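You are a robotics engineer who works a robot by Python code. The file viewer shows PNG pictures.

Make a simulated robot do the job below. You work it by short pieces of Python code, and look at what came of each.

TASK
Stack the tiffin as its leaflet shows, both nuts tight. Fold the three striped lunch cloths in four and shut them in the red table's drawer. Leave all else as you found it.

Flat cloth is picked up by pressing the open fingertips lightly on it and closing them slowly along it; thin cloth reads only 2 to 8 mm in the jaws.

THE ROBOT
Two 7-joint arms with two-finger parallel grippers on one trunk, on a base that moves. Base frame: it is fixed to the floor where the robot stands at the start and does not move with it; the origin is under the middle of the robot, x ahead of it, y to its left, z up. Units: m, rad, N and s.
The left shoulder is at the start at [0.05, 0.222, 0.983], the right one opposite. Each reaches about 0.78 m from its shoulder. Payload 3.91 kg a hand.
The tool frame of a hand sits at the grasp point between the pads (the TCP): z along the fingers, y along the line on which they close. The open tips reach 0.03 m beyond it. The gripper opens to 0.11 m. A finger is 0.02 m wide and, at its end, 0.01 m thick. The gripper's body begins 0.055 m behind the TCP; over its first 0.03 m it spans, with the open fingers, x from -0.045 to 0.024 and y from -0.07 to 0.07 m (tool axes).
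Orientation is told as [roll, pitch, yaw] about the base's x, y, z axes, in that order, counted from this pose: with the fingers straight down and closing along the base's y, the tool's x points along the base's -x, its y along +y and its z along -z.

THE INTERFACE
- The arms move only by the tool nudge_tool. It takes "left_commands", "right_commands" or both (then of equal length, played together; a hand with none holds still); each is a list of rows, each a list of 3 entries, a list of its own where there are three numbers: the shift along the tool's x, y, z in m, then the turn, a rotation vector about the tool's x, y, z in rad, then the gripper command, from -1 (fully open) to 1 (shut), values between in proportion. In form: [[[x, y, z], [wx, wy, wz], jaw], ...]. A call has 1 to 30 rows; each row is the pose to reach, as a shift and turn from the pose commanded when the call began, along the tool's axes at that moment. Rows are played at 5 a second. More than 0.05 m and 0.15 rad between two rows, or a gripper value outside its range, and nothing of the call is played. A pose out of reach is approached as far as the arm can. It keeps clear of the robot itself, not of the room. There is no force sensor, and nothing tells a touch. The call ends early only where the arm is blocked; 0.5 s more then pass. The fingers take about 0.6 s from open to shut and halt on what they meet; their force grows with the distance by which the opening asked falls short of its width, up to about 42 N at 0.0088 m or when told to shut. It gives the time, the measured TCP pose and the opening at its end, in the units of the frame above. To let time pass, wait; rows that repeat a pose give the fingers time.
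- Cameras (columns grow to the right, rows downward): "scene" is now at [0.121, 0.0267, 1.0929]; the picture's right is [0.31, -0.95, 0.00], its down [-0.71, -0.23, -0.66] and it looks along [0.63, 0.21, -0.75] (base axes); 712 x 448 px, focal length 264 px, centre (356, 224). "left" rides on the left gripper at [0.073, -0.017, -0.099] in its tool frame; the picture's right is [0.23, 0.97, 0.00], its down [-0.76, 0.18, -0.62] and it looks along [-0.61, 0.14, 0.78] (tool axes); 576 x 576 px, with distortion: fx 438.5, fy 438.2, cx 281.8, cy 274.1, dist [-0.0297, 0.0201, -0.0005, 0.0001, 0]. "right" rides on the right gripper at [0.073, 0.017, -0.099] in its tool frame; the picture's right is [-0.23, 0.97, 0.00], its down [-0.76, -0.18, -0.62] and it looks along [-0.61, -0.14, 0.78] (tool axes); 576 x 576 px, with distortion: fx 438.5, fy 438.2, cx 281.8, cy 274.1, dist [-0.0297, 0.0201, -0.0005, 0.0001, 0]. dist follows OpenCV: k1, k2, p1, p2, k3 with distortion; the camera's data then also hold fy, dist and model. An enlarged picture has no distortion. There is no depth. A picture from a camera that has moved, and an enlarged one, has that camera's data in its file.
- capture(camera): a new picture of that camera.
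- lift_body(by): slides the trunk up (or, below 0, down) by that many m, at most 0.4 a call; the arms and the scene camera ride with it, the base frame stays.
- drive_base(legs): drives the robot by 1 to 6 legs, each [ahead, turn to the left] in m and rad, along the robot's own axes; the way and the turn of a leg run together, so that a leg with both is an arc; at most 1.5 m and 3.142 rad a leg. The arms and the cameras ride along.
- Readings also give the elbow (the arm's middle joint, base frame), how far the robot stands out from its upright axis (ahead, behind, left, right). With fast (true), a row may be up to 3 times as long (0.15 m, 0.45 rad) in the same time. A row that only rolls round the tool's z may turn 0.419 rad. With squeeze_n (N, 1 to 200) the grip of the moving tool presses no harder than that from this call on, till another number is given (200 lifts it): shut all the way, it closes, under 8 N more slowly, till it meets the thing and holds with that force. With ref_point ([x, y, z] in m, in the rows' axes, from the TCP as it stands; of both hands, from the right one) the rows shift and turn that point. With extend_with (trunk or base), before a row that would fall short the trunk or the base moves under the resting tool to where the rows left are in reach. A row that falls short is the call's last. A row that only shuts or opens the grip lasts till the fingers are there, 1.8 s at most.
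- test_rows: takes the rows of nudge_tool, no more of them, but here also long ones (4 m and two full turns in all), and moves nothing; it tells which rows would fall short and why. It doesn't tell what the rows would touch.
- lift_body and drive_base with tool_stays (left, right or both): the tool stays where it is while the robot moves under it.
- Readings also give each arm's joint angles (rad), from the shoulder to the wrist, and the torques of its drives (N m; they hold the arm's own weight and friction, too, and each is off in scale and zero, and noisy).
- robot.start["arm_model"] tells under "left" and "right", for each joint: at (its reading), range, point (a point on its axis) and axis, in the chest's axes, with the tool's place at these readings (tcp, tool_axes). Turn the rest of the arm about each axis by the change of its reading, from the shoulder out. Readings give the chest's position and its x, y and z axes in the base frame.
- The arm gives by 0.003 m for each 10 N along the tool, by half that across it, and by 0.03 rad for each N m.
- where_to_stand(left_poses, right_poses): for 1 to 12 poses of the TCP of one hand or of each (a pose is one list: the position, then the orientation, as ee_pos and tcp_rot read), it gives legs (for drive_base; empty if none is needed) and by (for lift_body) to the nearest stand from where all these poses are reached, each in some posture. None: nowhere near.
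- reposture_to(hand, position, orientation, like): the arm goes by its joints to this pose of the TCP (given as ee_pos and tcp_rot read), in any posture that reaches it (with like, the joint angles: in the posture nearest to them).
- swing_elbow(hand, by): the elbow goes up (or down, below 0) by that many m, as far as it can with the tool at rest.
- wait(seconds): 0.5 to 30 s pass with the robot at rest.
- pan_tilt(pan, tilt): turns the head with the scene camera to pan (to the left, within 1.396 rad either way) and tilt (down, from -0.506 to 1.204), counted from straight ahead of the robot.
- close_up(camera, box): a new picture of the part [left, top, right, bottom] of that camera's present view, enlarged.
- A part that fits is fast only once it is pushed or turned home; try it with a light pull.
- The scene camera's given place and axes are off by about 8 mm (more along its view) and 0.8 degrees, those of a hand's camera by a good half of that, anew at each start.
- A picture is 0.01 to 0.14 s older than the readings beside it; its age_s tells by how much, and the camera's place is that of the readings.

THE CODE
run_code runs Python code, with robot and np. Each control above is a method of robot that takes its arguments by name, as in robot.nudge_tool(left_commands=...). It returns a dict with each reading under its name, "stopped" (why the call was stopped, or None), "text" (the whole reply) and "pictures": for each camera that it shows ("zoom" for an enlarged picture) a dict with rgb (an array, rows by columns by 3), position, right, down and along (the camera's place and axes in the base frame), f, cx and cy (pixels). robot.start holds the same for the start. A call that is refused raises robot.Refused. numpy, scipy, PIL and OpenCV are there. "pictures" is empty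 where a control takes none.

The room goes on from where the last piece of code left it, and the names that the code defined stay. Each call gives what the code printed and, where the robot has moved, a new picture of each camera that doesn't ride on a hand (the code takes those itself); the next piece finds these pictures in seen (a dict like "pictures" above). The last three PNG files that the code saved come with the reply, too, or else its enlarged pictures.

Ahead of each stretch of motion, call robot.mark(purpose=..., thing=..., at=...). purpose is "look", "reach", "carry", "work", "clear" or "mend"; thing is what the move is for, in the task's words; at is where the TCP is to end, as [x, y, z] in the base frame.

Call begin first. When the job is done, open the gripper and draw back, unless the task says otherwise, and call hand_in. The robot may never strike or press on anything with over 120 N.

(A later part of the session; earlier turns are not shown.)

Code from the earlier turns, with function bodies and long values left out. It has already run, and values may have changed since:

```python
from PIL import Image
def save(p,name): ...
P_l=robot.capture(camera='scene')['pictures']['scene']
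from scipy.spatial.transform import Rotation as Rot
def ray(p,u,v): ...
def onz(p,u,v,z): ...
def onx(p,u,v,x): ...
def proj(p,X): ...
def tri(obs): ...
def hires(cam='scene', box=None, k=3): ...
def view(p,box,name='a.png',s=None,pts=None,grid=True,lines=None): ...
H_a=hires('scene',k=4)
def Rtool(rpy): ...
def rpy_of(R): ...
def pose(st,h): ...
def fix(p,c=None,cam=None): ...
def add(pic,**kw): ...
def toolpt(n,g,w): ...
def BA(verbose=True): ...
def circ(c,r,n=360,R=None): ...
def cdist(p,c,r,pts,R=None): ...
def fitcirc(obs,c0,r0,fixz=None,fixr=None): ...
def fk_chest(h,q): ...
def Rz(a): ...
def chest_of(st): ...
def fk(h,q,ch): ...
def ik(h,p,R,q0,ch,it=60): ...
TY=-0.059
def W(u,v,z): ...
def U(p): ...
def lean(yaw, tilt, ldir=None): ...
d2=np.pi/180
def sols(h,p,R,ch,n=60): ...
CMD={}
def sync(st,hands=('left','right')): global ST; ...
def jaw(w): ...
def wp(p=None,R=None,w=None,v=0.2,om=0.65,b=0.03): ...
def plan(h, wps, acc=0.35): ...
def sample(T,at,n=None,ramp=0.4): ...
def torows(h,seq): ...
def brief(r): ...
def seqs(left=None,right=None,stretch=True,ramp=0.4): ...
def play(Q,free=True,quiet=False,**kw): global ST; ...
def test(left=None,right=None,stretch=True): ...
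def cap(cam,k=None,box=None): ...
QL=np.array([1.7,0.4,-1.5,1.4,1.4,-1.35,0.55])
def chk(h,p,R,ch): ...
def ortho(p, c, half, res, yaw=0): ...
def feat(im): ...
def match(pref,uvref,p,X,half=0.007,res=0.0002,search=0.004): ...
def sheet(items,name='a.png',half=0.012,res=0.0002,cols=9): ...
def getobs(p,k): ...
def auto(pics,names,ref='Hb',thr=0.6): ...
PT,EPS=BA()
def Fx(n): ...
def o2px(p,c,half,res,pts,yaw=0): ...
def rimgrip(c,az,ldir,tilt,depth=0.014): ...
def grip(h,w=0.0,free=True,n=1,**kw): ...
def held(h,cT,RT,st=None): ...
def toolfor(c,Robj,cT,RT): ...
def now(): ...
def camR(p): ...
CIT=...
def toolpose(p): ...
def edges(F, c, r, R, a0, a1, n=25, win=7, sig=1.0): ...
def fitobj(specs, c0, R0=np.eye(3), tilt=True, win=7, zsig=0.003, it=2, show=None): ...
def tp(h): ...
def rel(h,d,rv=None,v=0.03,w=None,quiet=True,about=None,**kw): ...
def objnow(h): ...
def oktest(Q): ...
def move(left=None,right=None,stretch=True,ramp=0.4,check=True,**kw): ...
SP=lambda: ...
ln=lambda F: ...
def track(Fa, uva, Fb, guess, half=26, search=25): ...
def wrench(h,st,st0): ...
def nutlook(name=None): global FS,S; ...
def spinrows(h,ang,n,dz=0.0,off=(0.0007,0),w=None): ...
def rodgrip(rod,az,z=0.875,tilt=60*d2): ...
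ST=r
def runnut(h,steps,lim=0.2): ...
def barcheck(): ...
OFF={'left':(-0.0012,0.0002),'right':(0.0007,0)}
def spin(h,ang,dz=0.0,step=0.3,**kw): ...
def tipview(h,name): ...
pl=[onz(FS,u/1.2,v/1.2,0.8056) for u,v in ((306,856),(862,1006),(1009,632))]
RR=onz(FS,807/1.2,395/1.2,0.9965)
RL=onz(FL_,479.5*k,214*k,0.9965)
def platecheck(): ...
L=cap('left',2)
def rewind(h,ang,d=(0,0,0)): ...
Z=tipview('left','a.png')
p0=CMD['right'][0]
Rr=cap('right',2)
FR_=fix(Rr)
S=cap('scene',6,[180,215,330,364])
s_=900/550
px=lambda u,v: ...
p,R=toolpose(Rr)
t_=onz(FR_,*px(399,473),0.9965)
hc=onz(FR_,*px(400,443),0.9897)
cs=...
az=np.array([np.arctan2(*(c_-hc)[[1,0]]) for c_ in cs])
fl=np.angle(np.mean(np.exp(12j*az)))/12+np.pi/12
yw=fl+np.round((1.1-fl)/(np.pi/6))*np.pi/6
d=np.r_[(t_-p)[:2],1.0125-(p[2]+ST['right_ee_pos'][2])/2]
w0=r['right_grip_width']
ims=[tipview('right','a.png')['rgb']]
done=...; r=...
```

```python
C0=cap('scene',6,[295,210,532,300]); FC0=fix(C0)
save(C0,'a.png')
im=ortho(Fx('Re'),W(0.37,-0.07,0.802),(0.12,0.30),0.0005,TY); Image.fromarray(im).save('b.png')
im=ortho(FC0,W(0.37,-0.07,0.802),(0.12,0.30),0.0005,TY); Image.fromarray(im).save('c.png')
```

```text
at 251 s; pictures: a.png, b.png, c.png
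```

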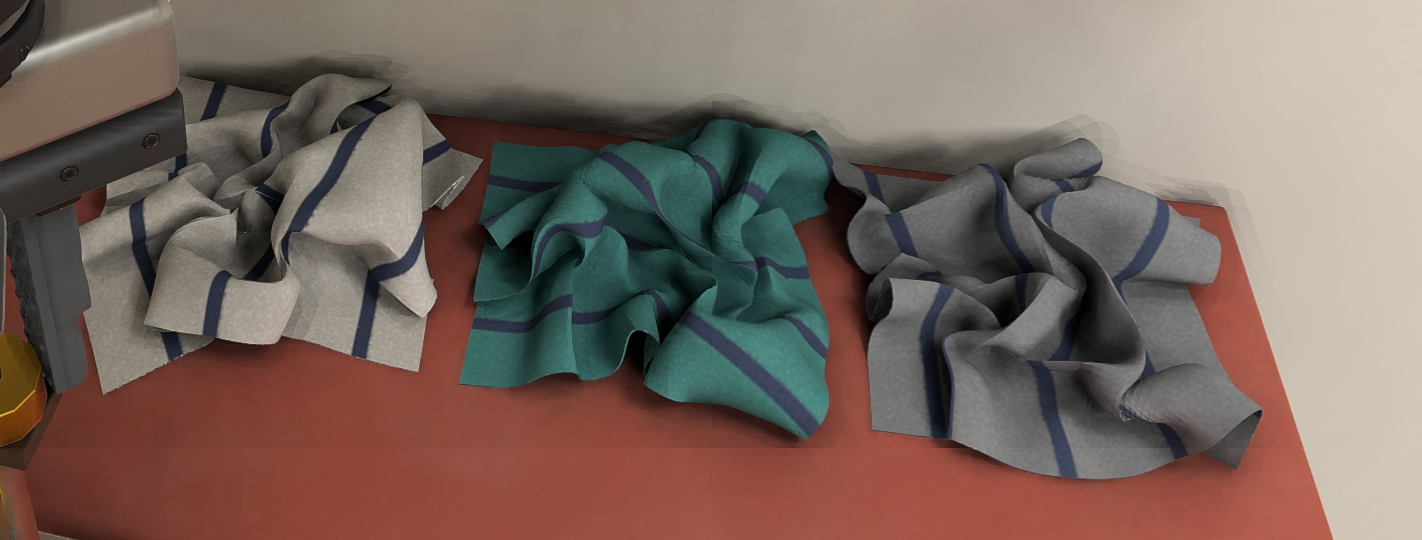

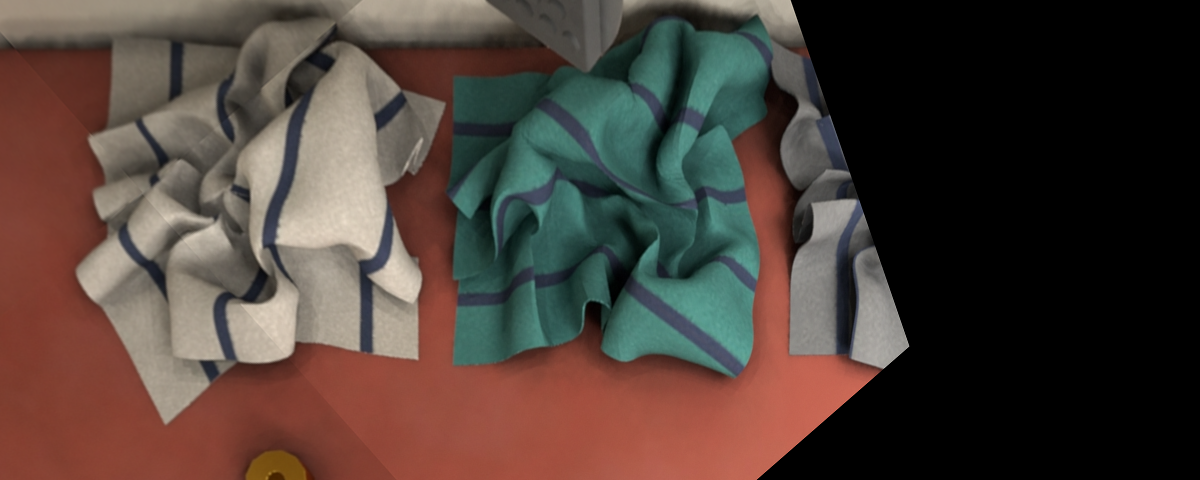

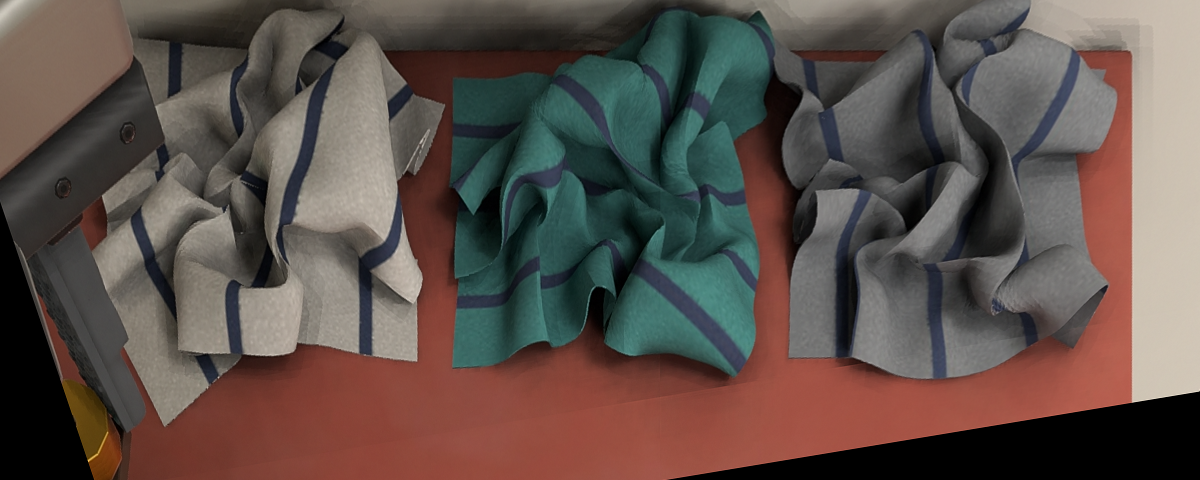

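```python
def uz(obs):
    # line parallel to the table's front edge: (u,z) from one pixel on it in each picture
    A=[];b=[]
    for F,px_,py_ in obs:
        o,d=ray(F,px_,py_); o=U(o); d=Rz(-TY)@d; n=np.array([-d[2],d[0]]); n/=np.linalg.norm(n); A.append(n); b.append(n@o[[0,2]])
    x,res,_,_=np.linalg.lstsq(np.array(A),np.array(b),rcond=None); return x,np.array(A)@x-b
Fa,Fb,Ff,Fe,FLb=Fx('Ha'),Fx('Hb'),Fx('Hf'),Fx('He'),Fx('Lb')
hb=uz([(Fa,1260,1223),(Fb,850+490/1.1,1250+267/1.1),(FLb,140,14),(Ff,400+570*1.77,200+874*1.77)]); print('handle',hb)
def atu(F,px_,py_,u):
    o,d=ray(F,px_,py_); o=U(o); d=Rz(-TY)@d; return o+d*(u-o[0])/d[0]
def atz(F,px_,py_,z): return U(onz(F,px_,py_,z))
print('posts',atz(Fa,1154,1130,hb[0][1]),atz(Fa,1421,1203,hb[0][1]))
print('front bottom edge',uz([(Fa,1700,1320),(Fb,850+900/1.1,1250+388/1.1)]))
print('drawer bottom right corner',U(tri([(Fa,1890,1403),(Fb,850+1023/1.1,1250+430/1.1)])[0]))
print('left corner',atu(Fb,850+98/1.1,1250+101/1.1,0.03))
print('table edge low',uz([(Fa,1700,1251),(Fb,850+900/1.1,1250+353/1.1)]))
print('shelf',U(PT['shFL']),'frame',U(RR),U(RL),[U(q) for q in pl])
print('base',U([*ST['robot x, y, heading'][:2],0]),ST['robot x, y, heading'][2]-TY)
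view(H_a,[1050,1050,1550,1350],'a.png',s=2,lines=[proj(Fa,[W(hb[0][0],v,hb[0][1]) for v in (-0.08,0.08)]).tolist()])
```

```text
handle (array([-0.0052,  0.7214]), array([ 0.0001, -0.0008,  0.0016, -0.0009]))
posts [0.0291 0.0725 0.7214] [ 0.0294 -0.0684  0.7214]
front bottom edge (array([0.0043, 0.7283]), array([-0., -0.]))
drawer bottom right corner [ 0.0297 -0.2862  0.6745]
left corner [0.03   0.2873 0.6746]
table edge low (array([-0.006 ,  0.7825]), array([-0.,  0.]))
shelf [0.3223 0.3379 1.0691] frame [0.1476 0.1234 0.9965] [0.1618 0.2699 0.9965] [array([0.1039, 0.2865, 0.8056]), array([0.0901, 0.1187, 0.8056]), array([0.205 , 0.1084, 0.8056])]
base [-0.2364 -0.0284  0.    ] 0.145
at 251 s; pictures: a.png
```

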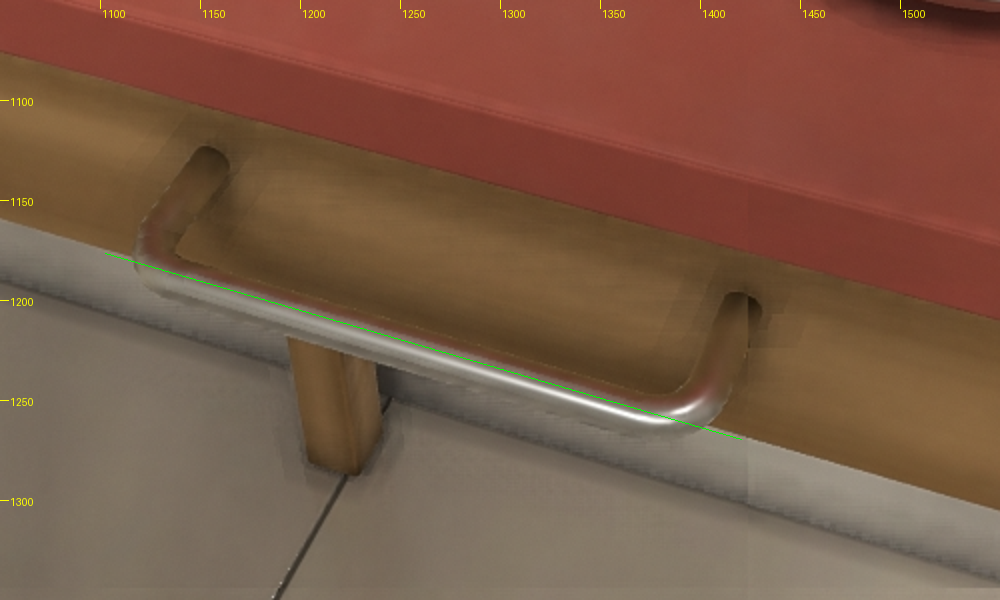

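```python
def fakecam(h,p,R):
    t,Rc=CIT[h]; C=R@Rc; q={k:v for k,v in L.items() if k in('f','cx','cy')}
    q.update(position=np.array(p)+R@t,right=C[:,0],down=C[:,1],along=C[:,2],cam=h); return fix(q)
Fq=fakecam('left',[0.5913,0.425,1.0406],lean(2.836,0)); k=1152/1100
for u,v in ((312,650),(420,665),(700,705),(900,735),(1090,755),(1000,700)): print((u,v),onz(Fq,u*k,v*k,0),onz(Fq,u*k,v*k,0.2))
Fl=fix(P_l,cam='scene')
for z in (0.72,0.8): print('blue table',onz(Fl,118,220,z),onz(Fl,0,298,z))
print('leg',onz(Fl,160,385,0))
QRf=np.array([1.6,0.5,-1.6,1.4,1.5,-1.3,0.0])
def chk2(h,p,R,ch):
    best=None
    for q0 in ((QL if h=='left' else QRf),np.array([0.8,0.5,-1.2,1.8,1.0,-1.0,0]) if h=='left' else np.array([0.8,0.5,-1.2,1.8,1.9,-1.0,0])):
        q,e,el=ik(h,np.array(p,float),R,q0,ch,it=100)
        if best is None or e<best[1]-1e-4: best=(q,e,el)
    return 'e=%.3f q=%s elbow(u,v,z)=%s'%(best[1],np.round(best[0],2),np.round(U(best[2]),2))
def TL(yaw,tilt,ldir=None): return lean(yaw+TY,tilt,None if ldir is None else ldir+TY)
def tcp(tip,R): return np.array(tip)-0.0304*R[:,2]
for cz in (1.15,1.10):
    ch=(W(-0.34,-0.09,cz),Rz(TY)); print('chest',cz)
    for h,n,uv_,R_ in [('left','wc2',(0.32,0.035),TL(0,0.5)),('left','tc1',(0.32,-0.01),TL(0,0.5)),('left','gc1',(0.32,-0.18),TL(-0.4,0.55)),('right','gc1',(0.32,-0.18),TL(0,0.5)),('right','gc2',(0.33,-0.30),TL(0,0.5)),
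        ('left','far',(0.26,-0.03),TL(-1.57,0)),('right','far',(0.26,-0.25),TL(1.57,0)),('left','near',(0.03,-0.03),TL(-1.57,0)),('right','near',(0.03,-0.25),TL(1.57,0))]:
        print('  ',h,n,chk2(h,tcp(W(*uv_,0.8),R_),R_,ch))
    for h,v in (('left',0.2),('left',0.0),('right',-0.2)): R_=TL(-1.57 if h=='left' else 1.57,0); print('   drawer',h,v,chk2(h,tcp(W(-0.08,v,0.70),R_),R_,ch))
```

```text
(312, 650) [-0.5361  0.9706  0.    ] [-0.3247  0.8735  0.2   ]
(420, 665) [-0.5964  0.7619  0.    ] [-0.3744  0.7015  0.2   ]
(700, 705) [-0.766   0.1874  0.    ] [-0.5141  0.2283  0.2   ]
(900, 735) [-0.9021 -0.2568  0.    ] [-0.6262 -0.1377  0.2   ]
(1090, 755) [-1.0075 -0.698   0.    ] [-0.7131 -0.5012  0.2   ]
(1000, 700) [-0.796 -0.444  0.   ] [-0.5389 -0.2919  0.2   ]
blue table [-0.5308  1.1702  0.72  ] [-0.5657  0.753   0.72  ]
blue table [-0.413   0.9647  0.8   ] [-0.4412  0.6283  0.8   ]
leg [-0.5414  1.0258  0.    ]
chest 1.15
   left wc2 e=0.000 q=[ 1.32  0.29 -1.67  0.97  1.07 -0.94  0.88] elbow(u,v,z)=[-0.01  0.2   1.07]
   left tc1 e=0.000 q=[ 1.32  0.17 -1.68  0.88  1.06 -0.96  0.92] elbow(u,v,z)=[-0.    0.16  1.07]
   left gc1 e=0.006 q=[ 1.25 -0.38 -1.6   0.05  1.37 -0.74  0.15] elbow(u,v,z)=[-0.03  0.01  1.07]
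   right gc1 e=0.000 q=[ 1.23  0.2  -1.49  0.9   0.92 -1.02  0.86] elbow(u,v,z)=[-0.01 -0.35  1.05]
   right gc2 e=0.000 q=[ 1.32  0.45 -1.66  0.96  1.17 -0.86  0.7 ] elbow(u,v,z)=[-0.02 -0.42  1.08]
   left far e=0.001 q=[ 1.34 -0.21 -1.64  0.14  1.56 -1.35 -1.21] elbow(u,v,z)=[-0.01  0.05  1.08]
   right far e=0.000 q=[ 1.38  0.2  -1.69  0.64  1.58 -1.32 -1.12] elbow(u,v,z)=[-0.   -0.35  1.09]
   left near e=0.000 q=[ 1.39  0.45 -1.8   1.86  1.32 -1.32 -0.11] elbow(u,v,z)=[-0.02  0.24  1.1 ]
   right near e=0.000 q=[ 1.41  0.78 -1.84  2.    1.3  -1.28 -0.29] elbow(u,v,z)=[-0.07 -0.51  1.11]
   drawer left 0.2 e=0.000 q=[ 1.13  1.23 -2.01  2.13  0.89 -0.98 -0.41] elbow(u,v,z)=[-0.19  0.41  1.09]
   drawer left 0.0 e=0.000 q=[ 1.17  0.51 -2.04  2.05  0.91 -1.2   0.19] elbow(u,v,z)=[-0.05  0.26  1.04]
   drawer right -0.2 e=0.000 q=[ 1.17  0.58 -2.05  2.08  0.89 -1.18  0.15] elbow(u,v,z)=[-0.06 -0.46  1.04]
chest 1.1
   left wc2 e=0.000 q=[ 1.4   0.34 -1.65  1.07  1.11 -1.03  0.89] elbow(u,v,z)=[-0.01  0.21  1.05]
   left tc1 e=0.000 q=[ 1.4   0.21 -1.66  0.99  1.1  -1.05  0.93] elbow(u,v,z)=[0.   0.18 1.05]
   left gc1 e=0.000 q=[ 1.35 -0.27 -1.58  0.42  1.24 -0.88  0.39] elbow(u,v,z)=[-0.02  0.03  1.04]
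   right gc1 e=0.000 q=[ 1.42  0.24 -1.68  1.01  1.12 -1.03  0.93] elbow(u,v,z)=[-0.   -0.36  1.05]
   right gc2 e=0.000 q=[ 1.41  0.5  -1.65  1.06  1.19 -0.96  0.71] elbow(u,v,z)=[-0.02 -0.44  1.05]
   left far e=0.000 q=[ 1.44 -0.05 -1.63  0.47  1.56 -1.43 -1.04] elbow(u,v,z)=[0.   0.1  1.06]
   right far e=0.000 q=[ 1.46  0.26 -1.67  0.75  1.59 -1.41 -1.07] elbow(u,v,z)=[ 0.   -0.37  1.07]
   left near e=0.000 q=[ 1.15  0.47 -1.37  1.93  1.22 -1.7  -0.17] elbow(u,v,z)=[-0.04  0.25  0.99]
   right near e=0.000 q=[ 1.5   0.81 -1.77  2.06  1.41 -1.37 -0.3 ] elbow(u,v,z)=[-0.07 -0.51  1.08]
   drawer left 0.2 e=0.000 q=[ 1.21  1.33 -1.95  2.27  0.99 -1.1  -0.47] elbow(u,v,z)=[-0.21  0.42  1.06]
   drawer left 0.0 e=0.000 q=[ 1.26  0.55 -1.98  2.18  1.   -1.29  0.2 ] elbow(u,v,z)=[-0.04  0.27  1.01]
   drawer right -0.2 e=0.000 q=[ 1.27  0.62 -2.    2.21  0.99 -1.27  0.17] elbow(u,v,z)=[-0.05 -0.47  1.02]
at 251 s; pictures: none, as the robot has not moved
```

```python
robot.mark(purpose='clear',thing='tiffin nuts',at=(CMD['left'][0]+[0,0,0.06]).tolist())
r=play({'left':[(*CMD['left'],0.05)]*2,'right':[(*CMD['right'],0.05)]*2},quiet=True)
r=move(left=[wp(CMD['left'][0]+[0,0,0.04],v=0.15,b=0.015),wp(CMD['left'][0]+[-0.02,0.0,0.065])],right=[wp(CMD['right'][0]+[0,0,0.04],v=0.15,b=0.015),wp(CMD['right'][0]+[0,-0.06,0.065])],quiet=True)
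S=cap('scene',6,[180,215,330,364]); view(S,[0,0,900,894],'a.png',s=1.2); S_tiffin=S
robot.mark(purpose='reach',thing='drawer handle',at=W(-0.015,0.02,0.73).tolist())
r=robot.drive_base(legs=[[-0.2,0.06],[-0.118,-0.205]]); sync(r); print(r['stopped'],U([*r['robot x, y, heading'][:2],0]),r['robot x, y, heading'][2]-TY)
if not r['stopped']:
    r=robot.lift_body(by=-0.09); sync(r); print(brief(r),r['chest position'])
```

```text
None [-0.5538 -0.0774  0.    ] 0.0029999999999999957
t=258.5 stopped=None
 left p=[0.3157 0.3456 0.9902] rpy=[-0.001  0.001 -1.743] w=0.0500 q=[ 1.68  0.99 -1.56  1.92  1.66 -1.65 -0.75] elbow=[0.14 0.58 1.16]
 right p=[0.2873 0.1425 0.9887] rpy=[-0.004 -0.003  0.47 ] w=0.0499 q=[ 1.8   0.14 -1.69  1.61 -1.35  1.48 -2.23] elbow=[ 0.21 -0.14  1.2 ] [-0.1128, 0.1282, 1.1349]
at 259 s; pictures: scene, a.png
```

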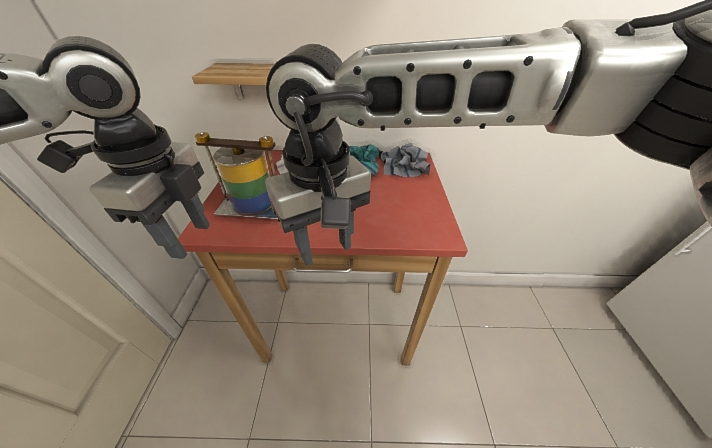

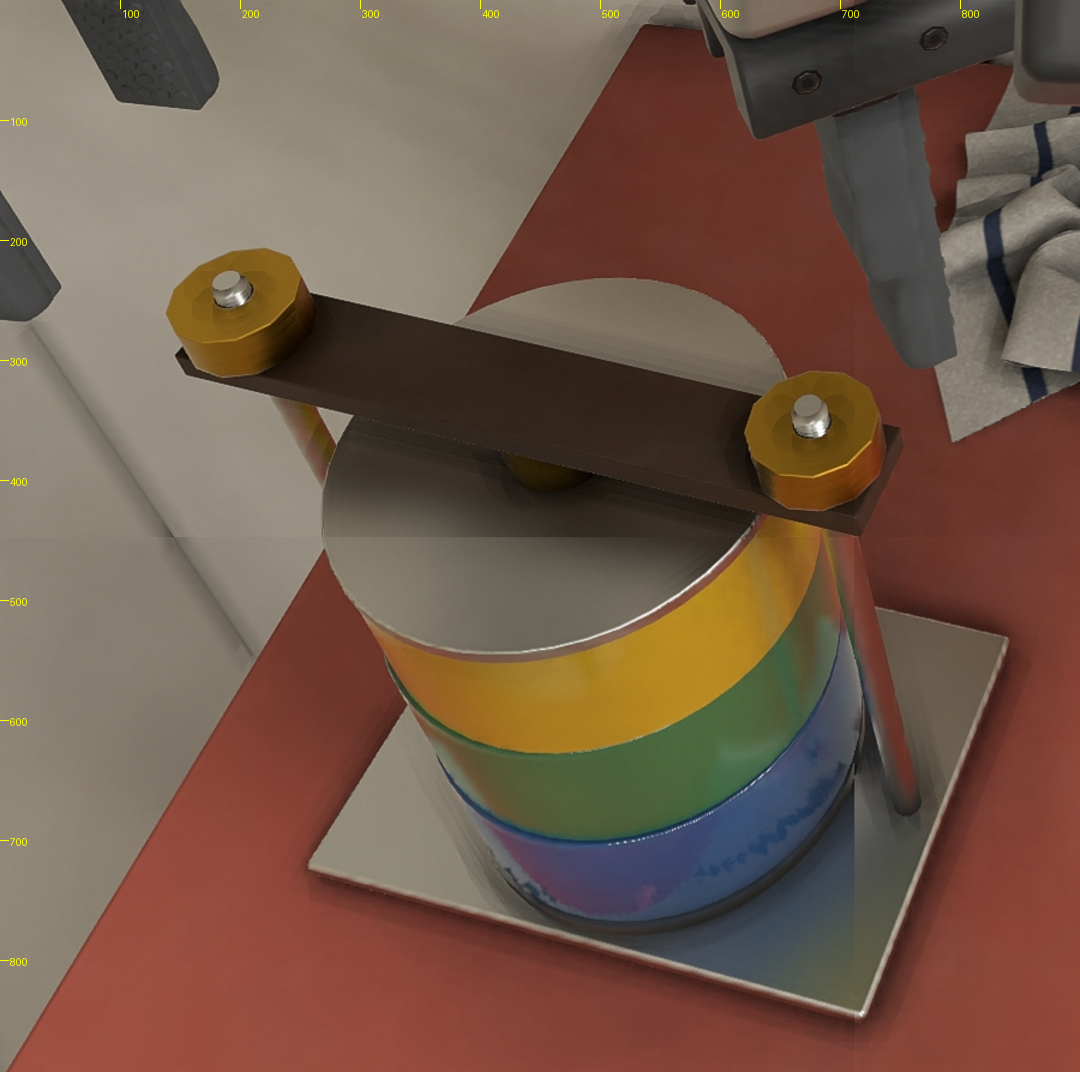

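```python
ch=chest_of(ST); pr=W(-0.16,-0.30,0.97); Rw=TL(0.6,0)
q,e,el=ik('right',pr,Rw,QRf,ch,it=100); print(q,e)
try:
    r=robot.reposture_to(hand='right',position=pr.tolist(),orientation=rpy_of(Rw).tolist(),like=q.tolist()); sync(r); print(brief(r))
except robot.Refused as e: print('refused',e)
def handleR(tilt,slant):
    R=TL(-np.pi/2,tilt,np.pi); return R@Rot.from_euler('y',slant).as_matrix()
for sl in (0.3,-0.3):
    R=handleR(52*d2,sl); print(sl,Rz(-TY)@R[:,2])
for sl in (0,-0.3,-0.5):
    R=handleR(52*d2,sl); pg=W(-0.005,0.02,0.7215)-0.018*R[:,2]
    for du in (0,-0.195): print(sl,du,chk2('left',pg+Rz(TY)@[du,0,0],R,ch),'wrist',U(pg-0.19*R[:,2])+[du,0,0])
```

```text
[ 1.6914  1.001  -1.6266  2.0396  1.6495 -1.5823  0.4413] 3.1378911199666715e-05
t=263.1 stopped=None
 left p=[0.3164 0.3467 0.9888] rpy=[-0.001  0.001 -1.743] w=0.0500 q=[ 1.68  0.99 -1.56  1.92  1.66 -1.65 -0.75] elbow=[0.14 0.58 1.15]
 right p=[ 0.2636 -0.1163  0.9691] rpy=[-0.004  0.     0.539] w=0.0499 q=[ 1.66  1.   -1.59  2.04  1.64 -1.61  0.45] elbow=[ 0.09 -0.35  1.15]
0.3 [ 0.7528  0.2955 -0.5882]
-0.3 [ 0.7528 -0.2955 -0.5882]
0 0 e=0.000 q=[ 1.25  0.35 -2.14  1.5   0.12 -1.03  0.47] elbow(u,v,z)=[-0.23  0.23  1.03] wrist [-0.1689  0.02    0.8496]
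0 -0.195 e=0.000 q=[ 0.57  0.61 -1.71  2.04 -0.41 -1.48  0.16] elbow(u,v,z)=[-0.37  0.3   0.92] wrist [-0.3639  0.02    0.8496]
-0.3 0 e=0.000 q=[ 1.1   0.57 -1.92  1.52 -0.15 -0.64  0.4 ] elbow(u,v,z)=[-0.27  0.29  1.01] wrist [-0.1616  0.0815  0.8438]
-0.3 -0.195 e=0.000 q=[ 1.06  0.65 -2.28  2.08 -0.46 -1.22  0.63] elbow(u,v,z)=[-0.29  0.31  1.  ] wrist [-0.3566  0.0815  0.8438]
-0.5 0 e=0.000 q=[ 0.66  0.63 -1.25  1.45  0.25 -0.31 -0.49] elbow(u,v,z)=[-0.34  0.31  0.94] wrist [-0.1488  0.1197  0.8339]
-0.5 -0.195 e=0.000 q=[ 0.92  0.84 -2.09  2.04 -0.69 -0.85  0.63] elbow(u,v,z)=[-0.34  0.36  1.  ] wrist [-0.3438  0.1197  0.8339]
at 263 s; pictures: scene
```

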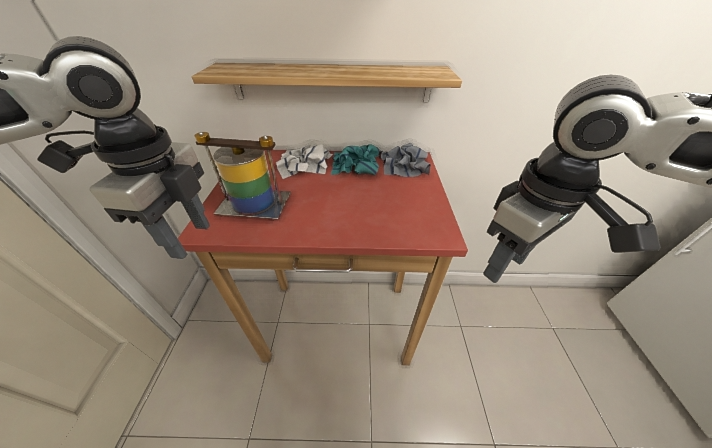

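```python
Rh=handleR(52*d2,-0.25); HB=W(-0.005,0.012,0.7215); pg=HB-0.019*Rh[:,2]; pre=pg-0.04*Rh[:,2]
r=move(left=[wp(pg-0.11*Rh[:,2]+[0,0.01,0.02],Rh,0.034,b=0.04),wp(pre,v=0.12)])
L=cap('left',2); FL_=fix(L); S=cap('scene',5,[260,210,402.4,299.6]); FS=fix(S)
ln=lambda F:[proj(F,[W(-0.005,v,0.7215) for v in (-0.06,0.06)]).tolist(),proj(F,[W(0,v,0.798) for v in (-0.06,0.06)]).tolist()]
view(L,[0,0,1152,850],'a.png',lines=ln(FL_)); view(S,[0,0,712,448],'b.png',lines=ln(FS))
```

```text
left rows 13 err mm [-0.7 -2.8  0.1] mrad [2. 0. 3.]
t=266.0 stopped=None
 left p=[0.3924 0.1997 0.7568] rpy=[ 0.922 -0.151 -1.825] w=0.0339 q=[ 0.95  0.66 -1.68  1.73 -0.07 -0.82  0.12] elbow=[0.16 0.5  0.99]
 right p=[ 0.2638 -0.1162  0.969 ] rpy=[-0.005  0.001  0.543] w=0.0499 q=[ 1.66  1.   -1.59  2.04  1.64 -1.6   0.44] elbow=[ 0.09 -0.35  1.15]
at 266 s; pictures: scene, a.png, b.png
```

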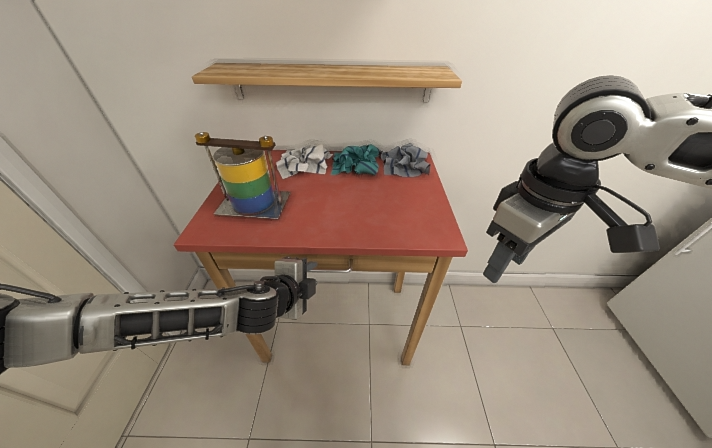

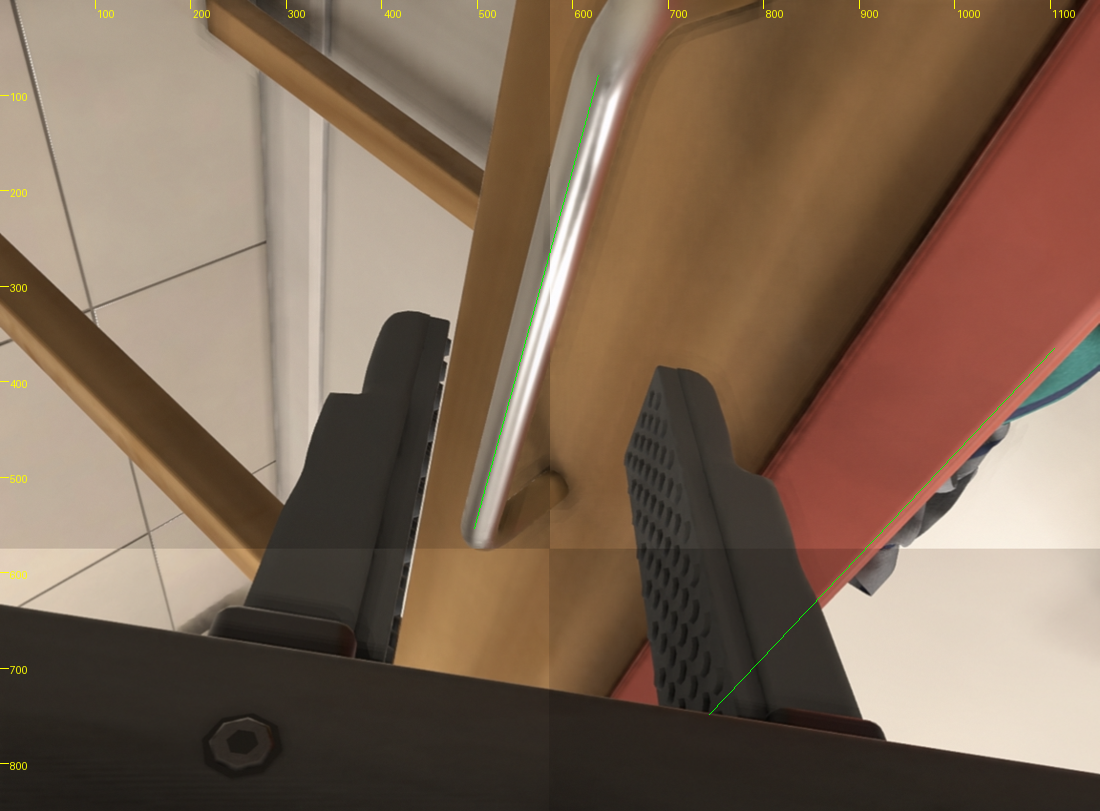

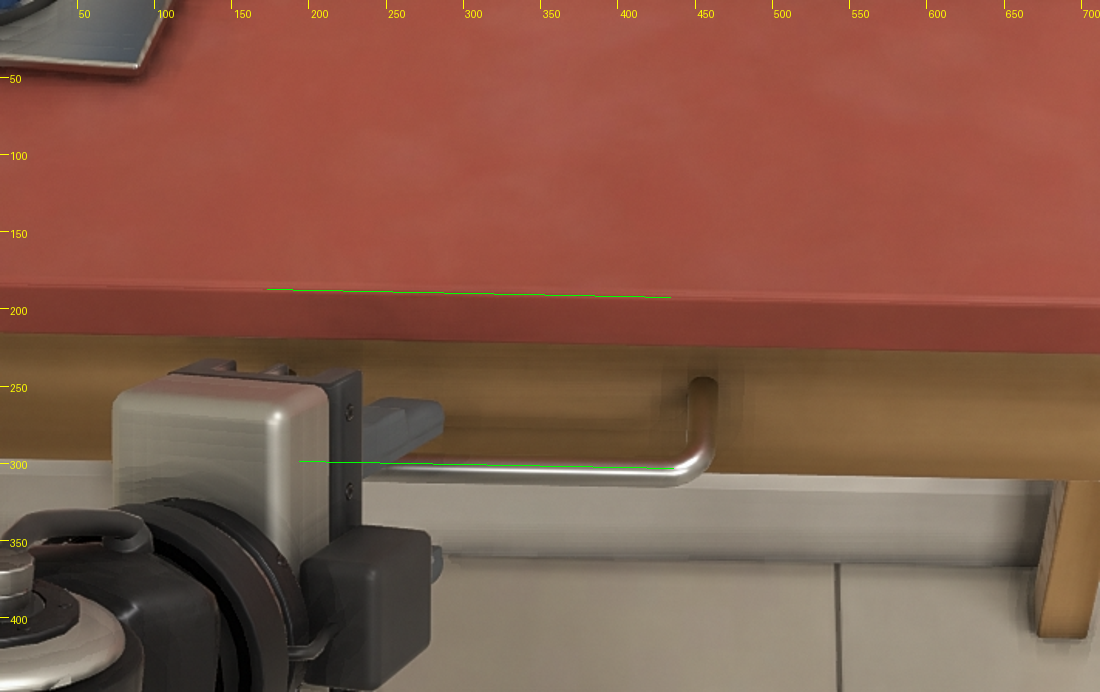

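```python
EU=Rz(TY)@np.array([1.,0,0]); EV=Rz(TY)@np.array([0,1.,0]); EZ=np.array([0,0,1.])
r=move(left=[wp(pg,Rh,0.028,v=0.08)],quiet=True); st1=r
r=grip('left',0.0,free=False,quiet=True); print(r['left_grip_width']); assert 0.006<r['left_grip_width']<0.015
robot.mark(purpose='work',thing="red table's drawer",at=(pg-0.195*EU).tolist())
p0=CMD['left'][0]
r=move(left=[wp(p0-0.15*EU,v=0.09)],free=False)
if np.linalg.norm(np.array(r['left_ee_pos'])-CMD['left'][0])<0.006:
    r=move(left=[wp(p0-0.195*EU,v=0.05)],free=False)
S=cap('scene',4,[180,200,536,424]); FS=fix(S); view(S,[0,0,1424,896],'a.png')
```

```text
0.0098
left rows 11 err mm [ 2.8  1.  -0.1] mrad [-1. -7.  3.]
t=270.8 stopped=None
 left p=[0.2768 0.2024 0.7325] rpy=[ 0.929 -0.152 -1.823] w=0.0097 q=[ 0.71  0.73 -1.73  1.98 -0.38 -1.05  0.24] elbow=[0.11 0.52 0.96]
 right p=[ 0.264  -0.1163  0.9689] rpy=[-0.005  0.001  0.543] w=0.0499 q=[ 1.66  1.   -1.59  2.04  1.64 -1.6   0.44] elbow=[ 0.09 -0.35  1.15]
left rows 7 err mm [-0.1  0.8 -0.6] mrad [-3. -1. -1.]
t=272.6 stopped=None
 left p=[0.2289 0.2049 0.732 ] rpy=[ 0.924 -0.156 -1.826] w=0.0097 q=[ 0.64  0.76 -1.78  2.08 -0.48 -1.14  0.26] elbow=[0.09 0.53 0.95]
 right p=[ 0.2641 -0.1163  0.9689] rpy=[-0.005  0.001  0.543] w=0.0499 q=[ 1.66  1.   -1.59  2.04  1.64 -1.6   0.44] elbow=[ 0.09 -0.35  1.15]
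at 273 s; pictures: scene, a.png
```

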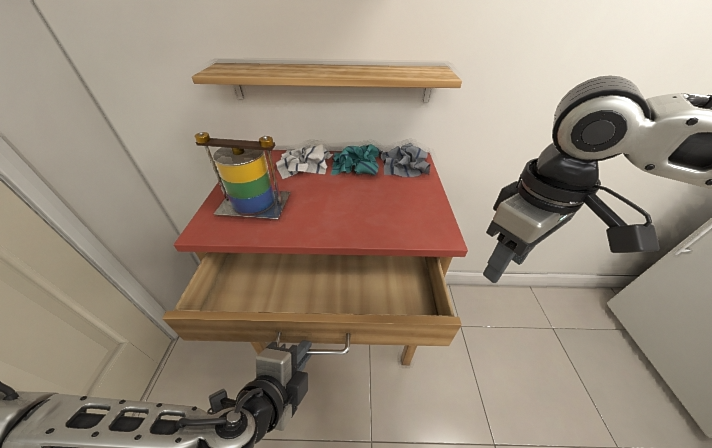

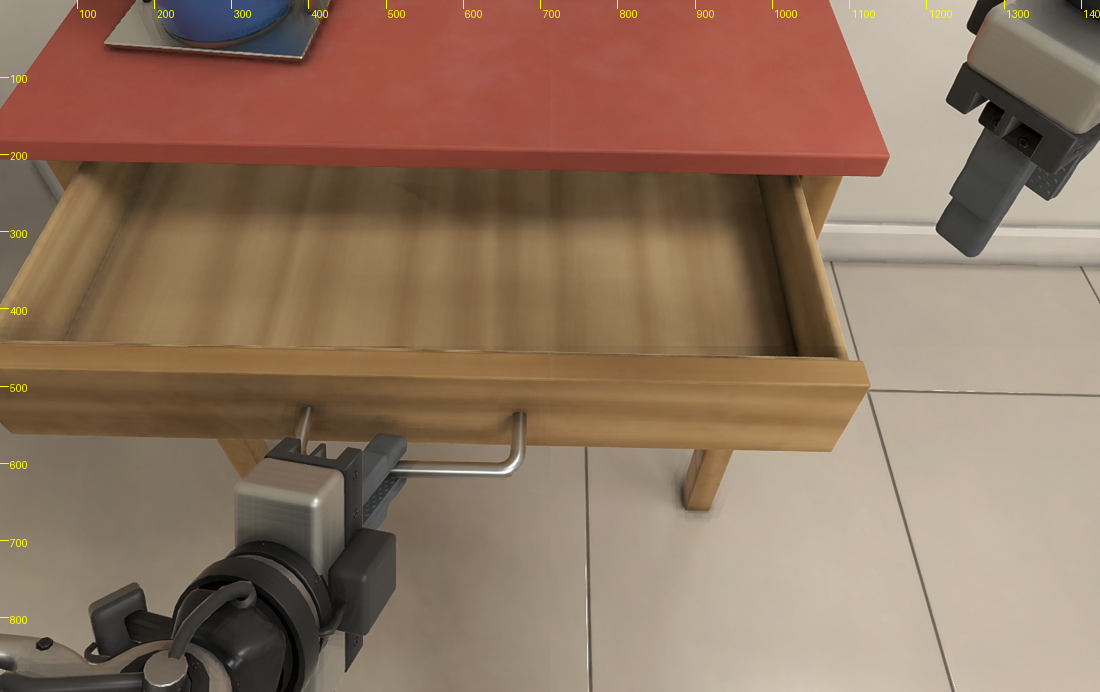

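```python
p0=CMD['left'][0]; LWt=W(-0.21,0.03,0.96)
robot.mark(purpose='clear',thing='drawer handle',at=LWt.tolist())
r=grip('left',0.034,quiet=True)
r=move(left=[wp(p0-0.03*Rh[:,2],v=0.1,b=0.012),wp(W(-0.235,0.035,0.85),TL(-1.3,0.35,np.pi),b=0.04),wp(LWt,TL(-1.0,0),0.04)])
r=robot.pan_tilt(pan=0.0,tilt=1.0); sync(r)
S=cap('scene',3,[119,224,593,448]); FS=fix(S); view(S,[0,0,1422,672],'a.png')
```

```text
left rows 13 err mm [-2.  -0.4  0.5] mrad [-2. -6. -4.]
t=276.5 stopped=None
 left p=[0.2316 0.2149 0.9605] rpy=[ 0.004 -0.005 -1.063] w=0.0397 q=[ 1.35  0.64 -1.28  2.16  1.51 -1.8   0.48] elbow=[0.2  0.5  1.08]
 right p=[ 0.2638 -0.1162  0.9691] rpy=[-0.005  0.001  0.543] w=0.0499 q=[ 1.66  1.   -1.59  2.04  1.64 -1.6   0.44] elbow=[ 0.09 -0.35  1.15]
at 278 s; pictures: scene, a.png
```

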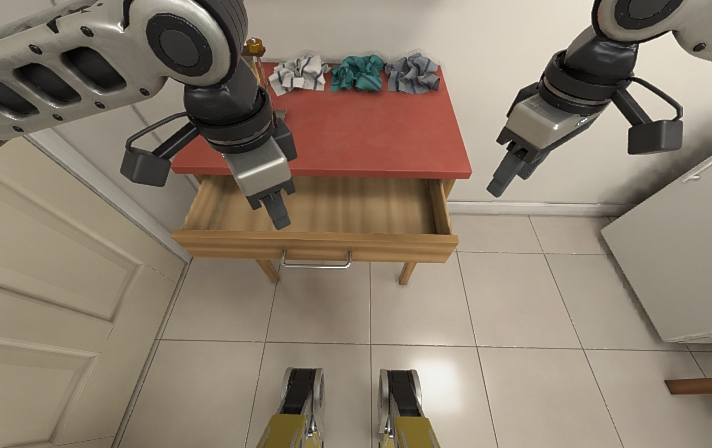

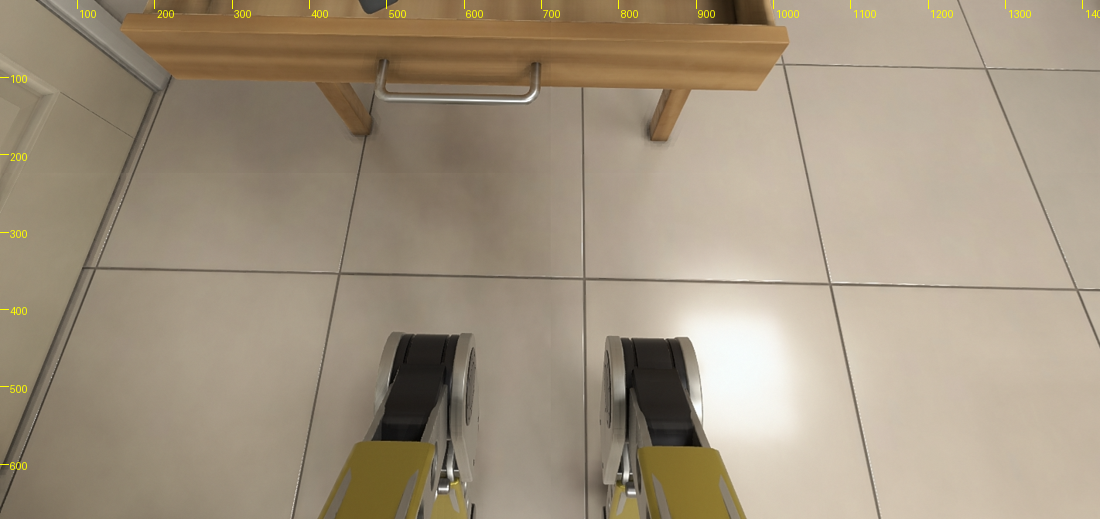

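```python
robot.mark(purpose='reach',thing='grey lunch cloth',at=W(0.30,-0.30,0.83).tolist())
ub=U([*ST['robot x, y, heading'][:2],0])[0]
r=robot.drive_base(legs=[[float(-0.308-ub),0]]); sync(r); print(r['stopped'],U([*r['robot x, y, heading'][:2],0]),r['robot x, y, heading'][2]-TY); print(brief(r))
C1=cap('scene',6,[290,85,527,200]); FC1=fix(C1); save(C1,'a.png')
Rr=cap('right',2); view(Rr,[0,0,1152,850],'b.png')
```

```text
None [-0.3063 -0.0777  0.    ] 0.0029999999999999957
t=284.3 stopped=None
 left p=[0.4787 0.2006 0.9595] rpy=[ 0.003 -0.006 -1.065] w=0.0397 q=[ 1.35  0.64 -1.28  2.16  1.5  -1.8   0.48] elbow=[0.45 0.48 1.09]
 right p=[ 0.51   -0.1312  0.9697] rpy=[-0.004  0.002  0.54 ] w=0.0499 q=[ 1.66  1.   -1.59  2.04  1.64 -1.6   0.44] elbow=[ 0.33 -0.36  1.15]
at 284 s; pictures: scene, a.png, b.png
```

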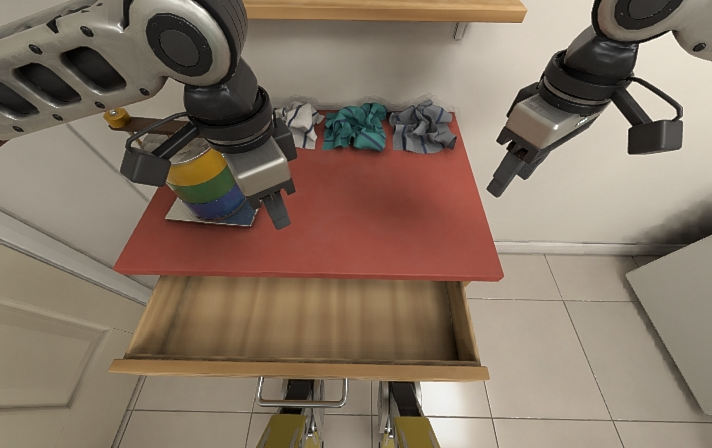

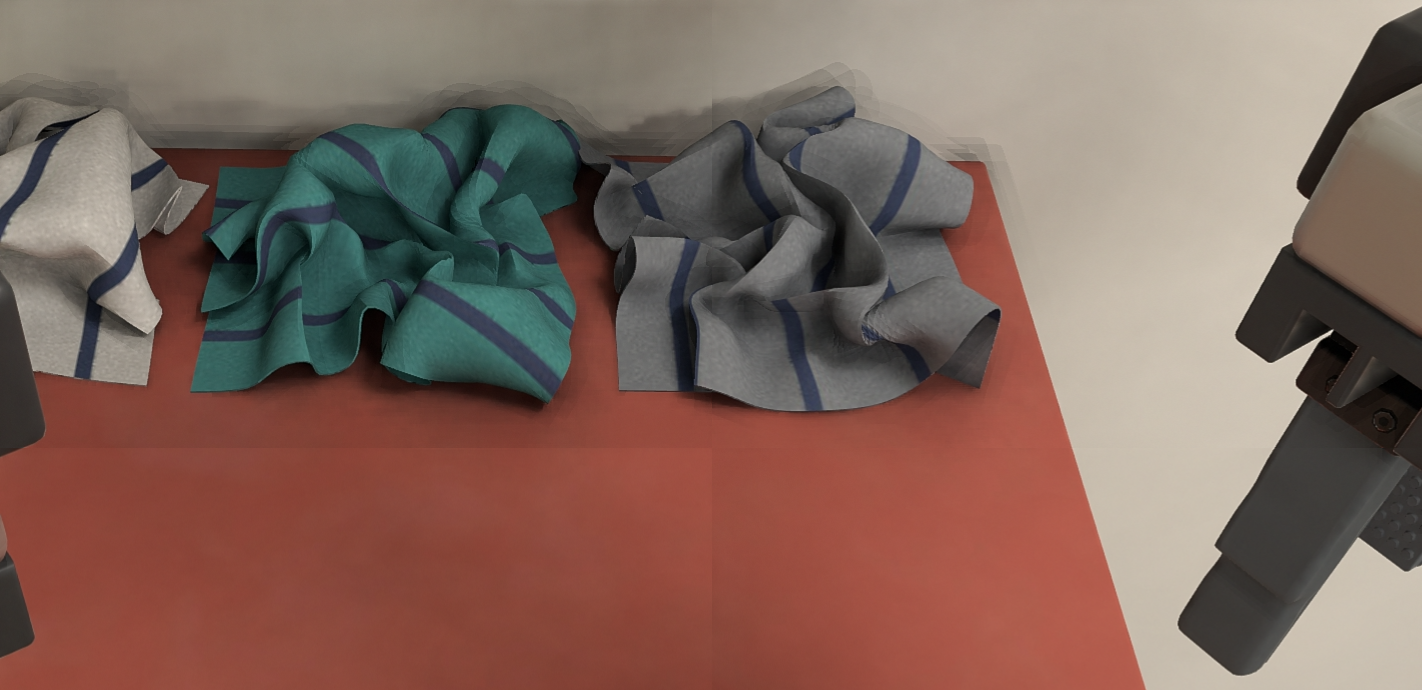

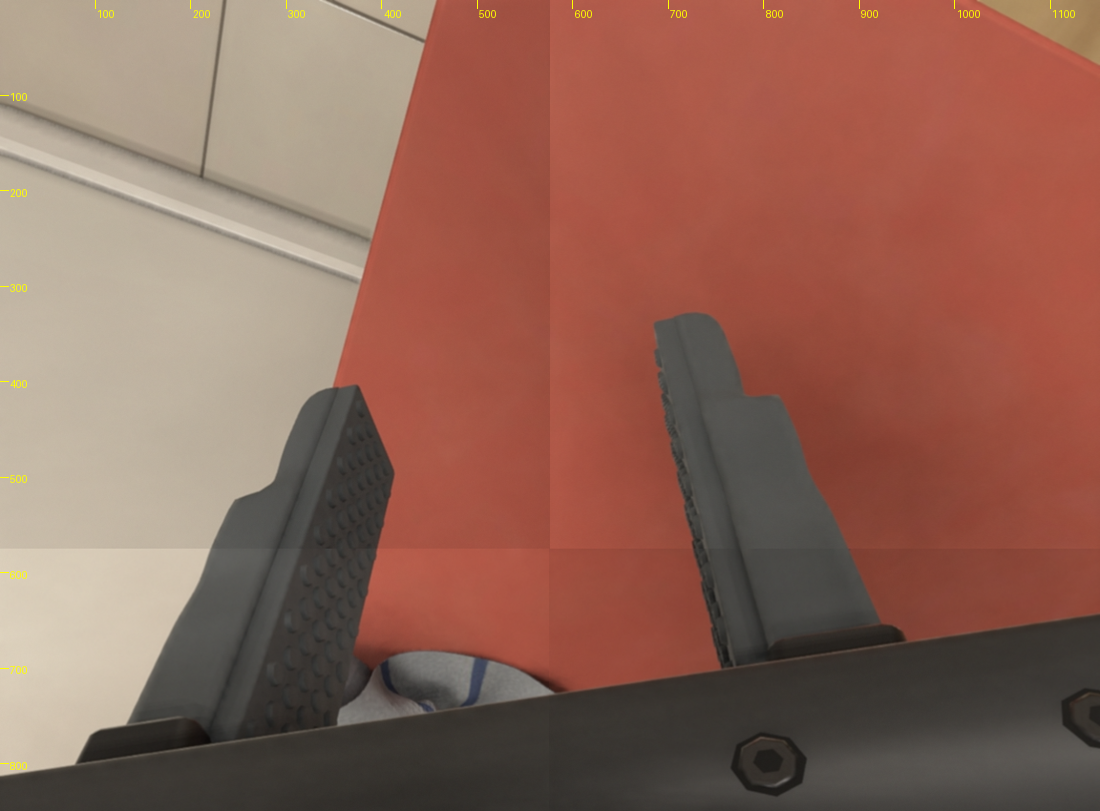

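```python
def T2(a,b): 
    X,e=tri([(FC0,*a),(FC1,*b)]); return U(X),e
for n,a,b in [('gc1',(872,430),(619,390)),('g stripe1',(937,438),(685,390)),('g stripe2',(1068,477),(815,410)),('g stripe3',(1178,457),(925,378)),('g tip',(1262,412),(1000,310)),('g low',(1238,468),(980,387)),('g bump',(1128,412),(868,333)),('g ridge',(1215,364),(945,279)),
   ('tc1',(459,383),(191,392)),('t far',(495,141),(220,167)),('t tip',(806,440),(547,404)),('t curl',(645,380),(382,360)),('wc2',(419,372),(148,385)),('w over',(431,317),(150,334)),('wc3',(482,159),(209,185))]:
    print(n,*T2(a,b))
view(C1,[780,200,1080,440],'a.png',s=3.5)
view(C0,[1040,300,1340,500],'b.png',s=3.5)
```

```text
gc1 [ 0.3118 -0.1646  0.8008] [0.0, 0.0]
g stripe1 [ 0.312  -0.1904  0.8012] [0.0001, 0.0001]
g stripe2 [ 0.3015 -0.24    0.8015] [0.0002, 0.0002]
g stripe3 [ 0.3145 -0.283   0.8068] [0.0005, 0.0005]
g tip [ 0.3174 -0.3034  0.8375] [0.0, 0.0]
g low [ 0.3172 -0.3077  0.8009] [0.0003, 0.0003]
g bump [ 0.3186 -0.2576  0.8252] [0.0005, 0.0005]
g ridge [ 0.3386 -0.2891  0.8359] [0.0023, 0.0023]
tc1 [0.3092 0.0039 0.7984] [0.0001, 0.0001]
t far [0.4533 0.0034 0.7997] [0.0003, 0.0003]
t tip [ 0.2992 -0.1362  0.8048] [0.0008, 0.0008]
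t curl [ 0.312  -0.0713  0.8135] [0.0001, 0.0001]
wc2 [0.311  0.021  0.7999] [0.0002, 0.0002]
w over [0.3356 0.0207 0.8053] [0.0013, 0.0013]
wc3 [0.4418 0.0079 0.7983] [0.0003, 0.0003]
at 284 s; pictures: a.png, b.png
```

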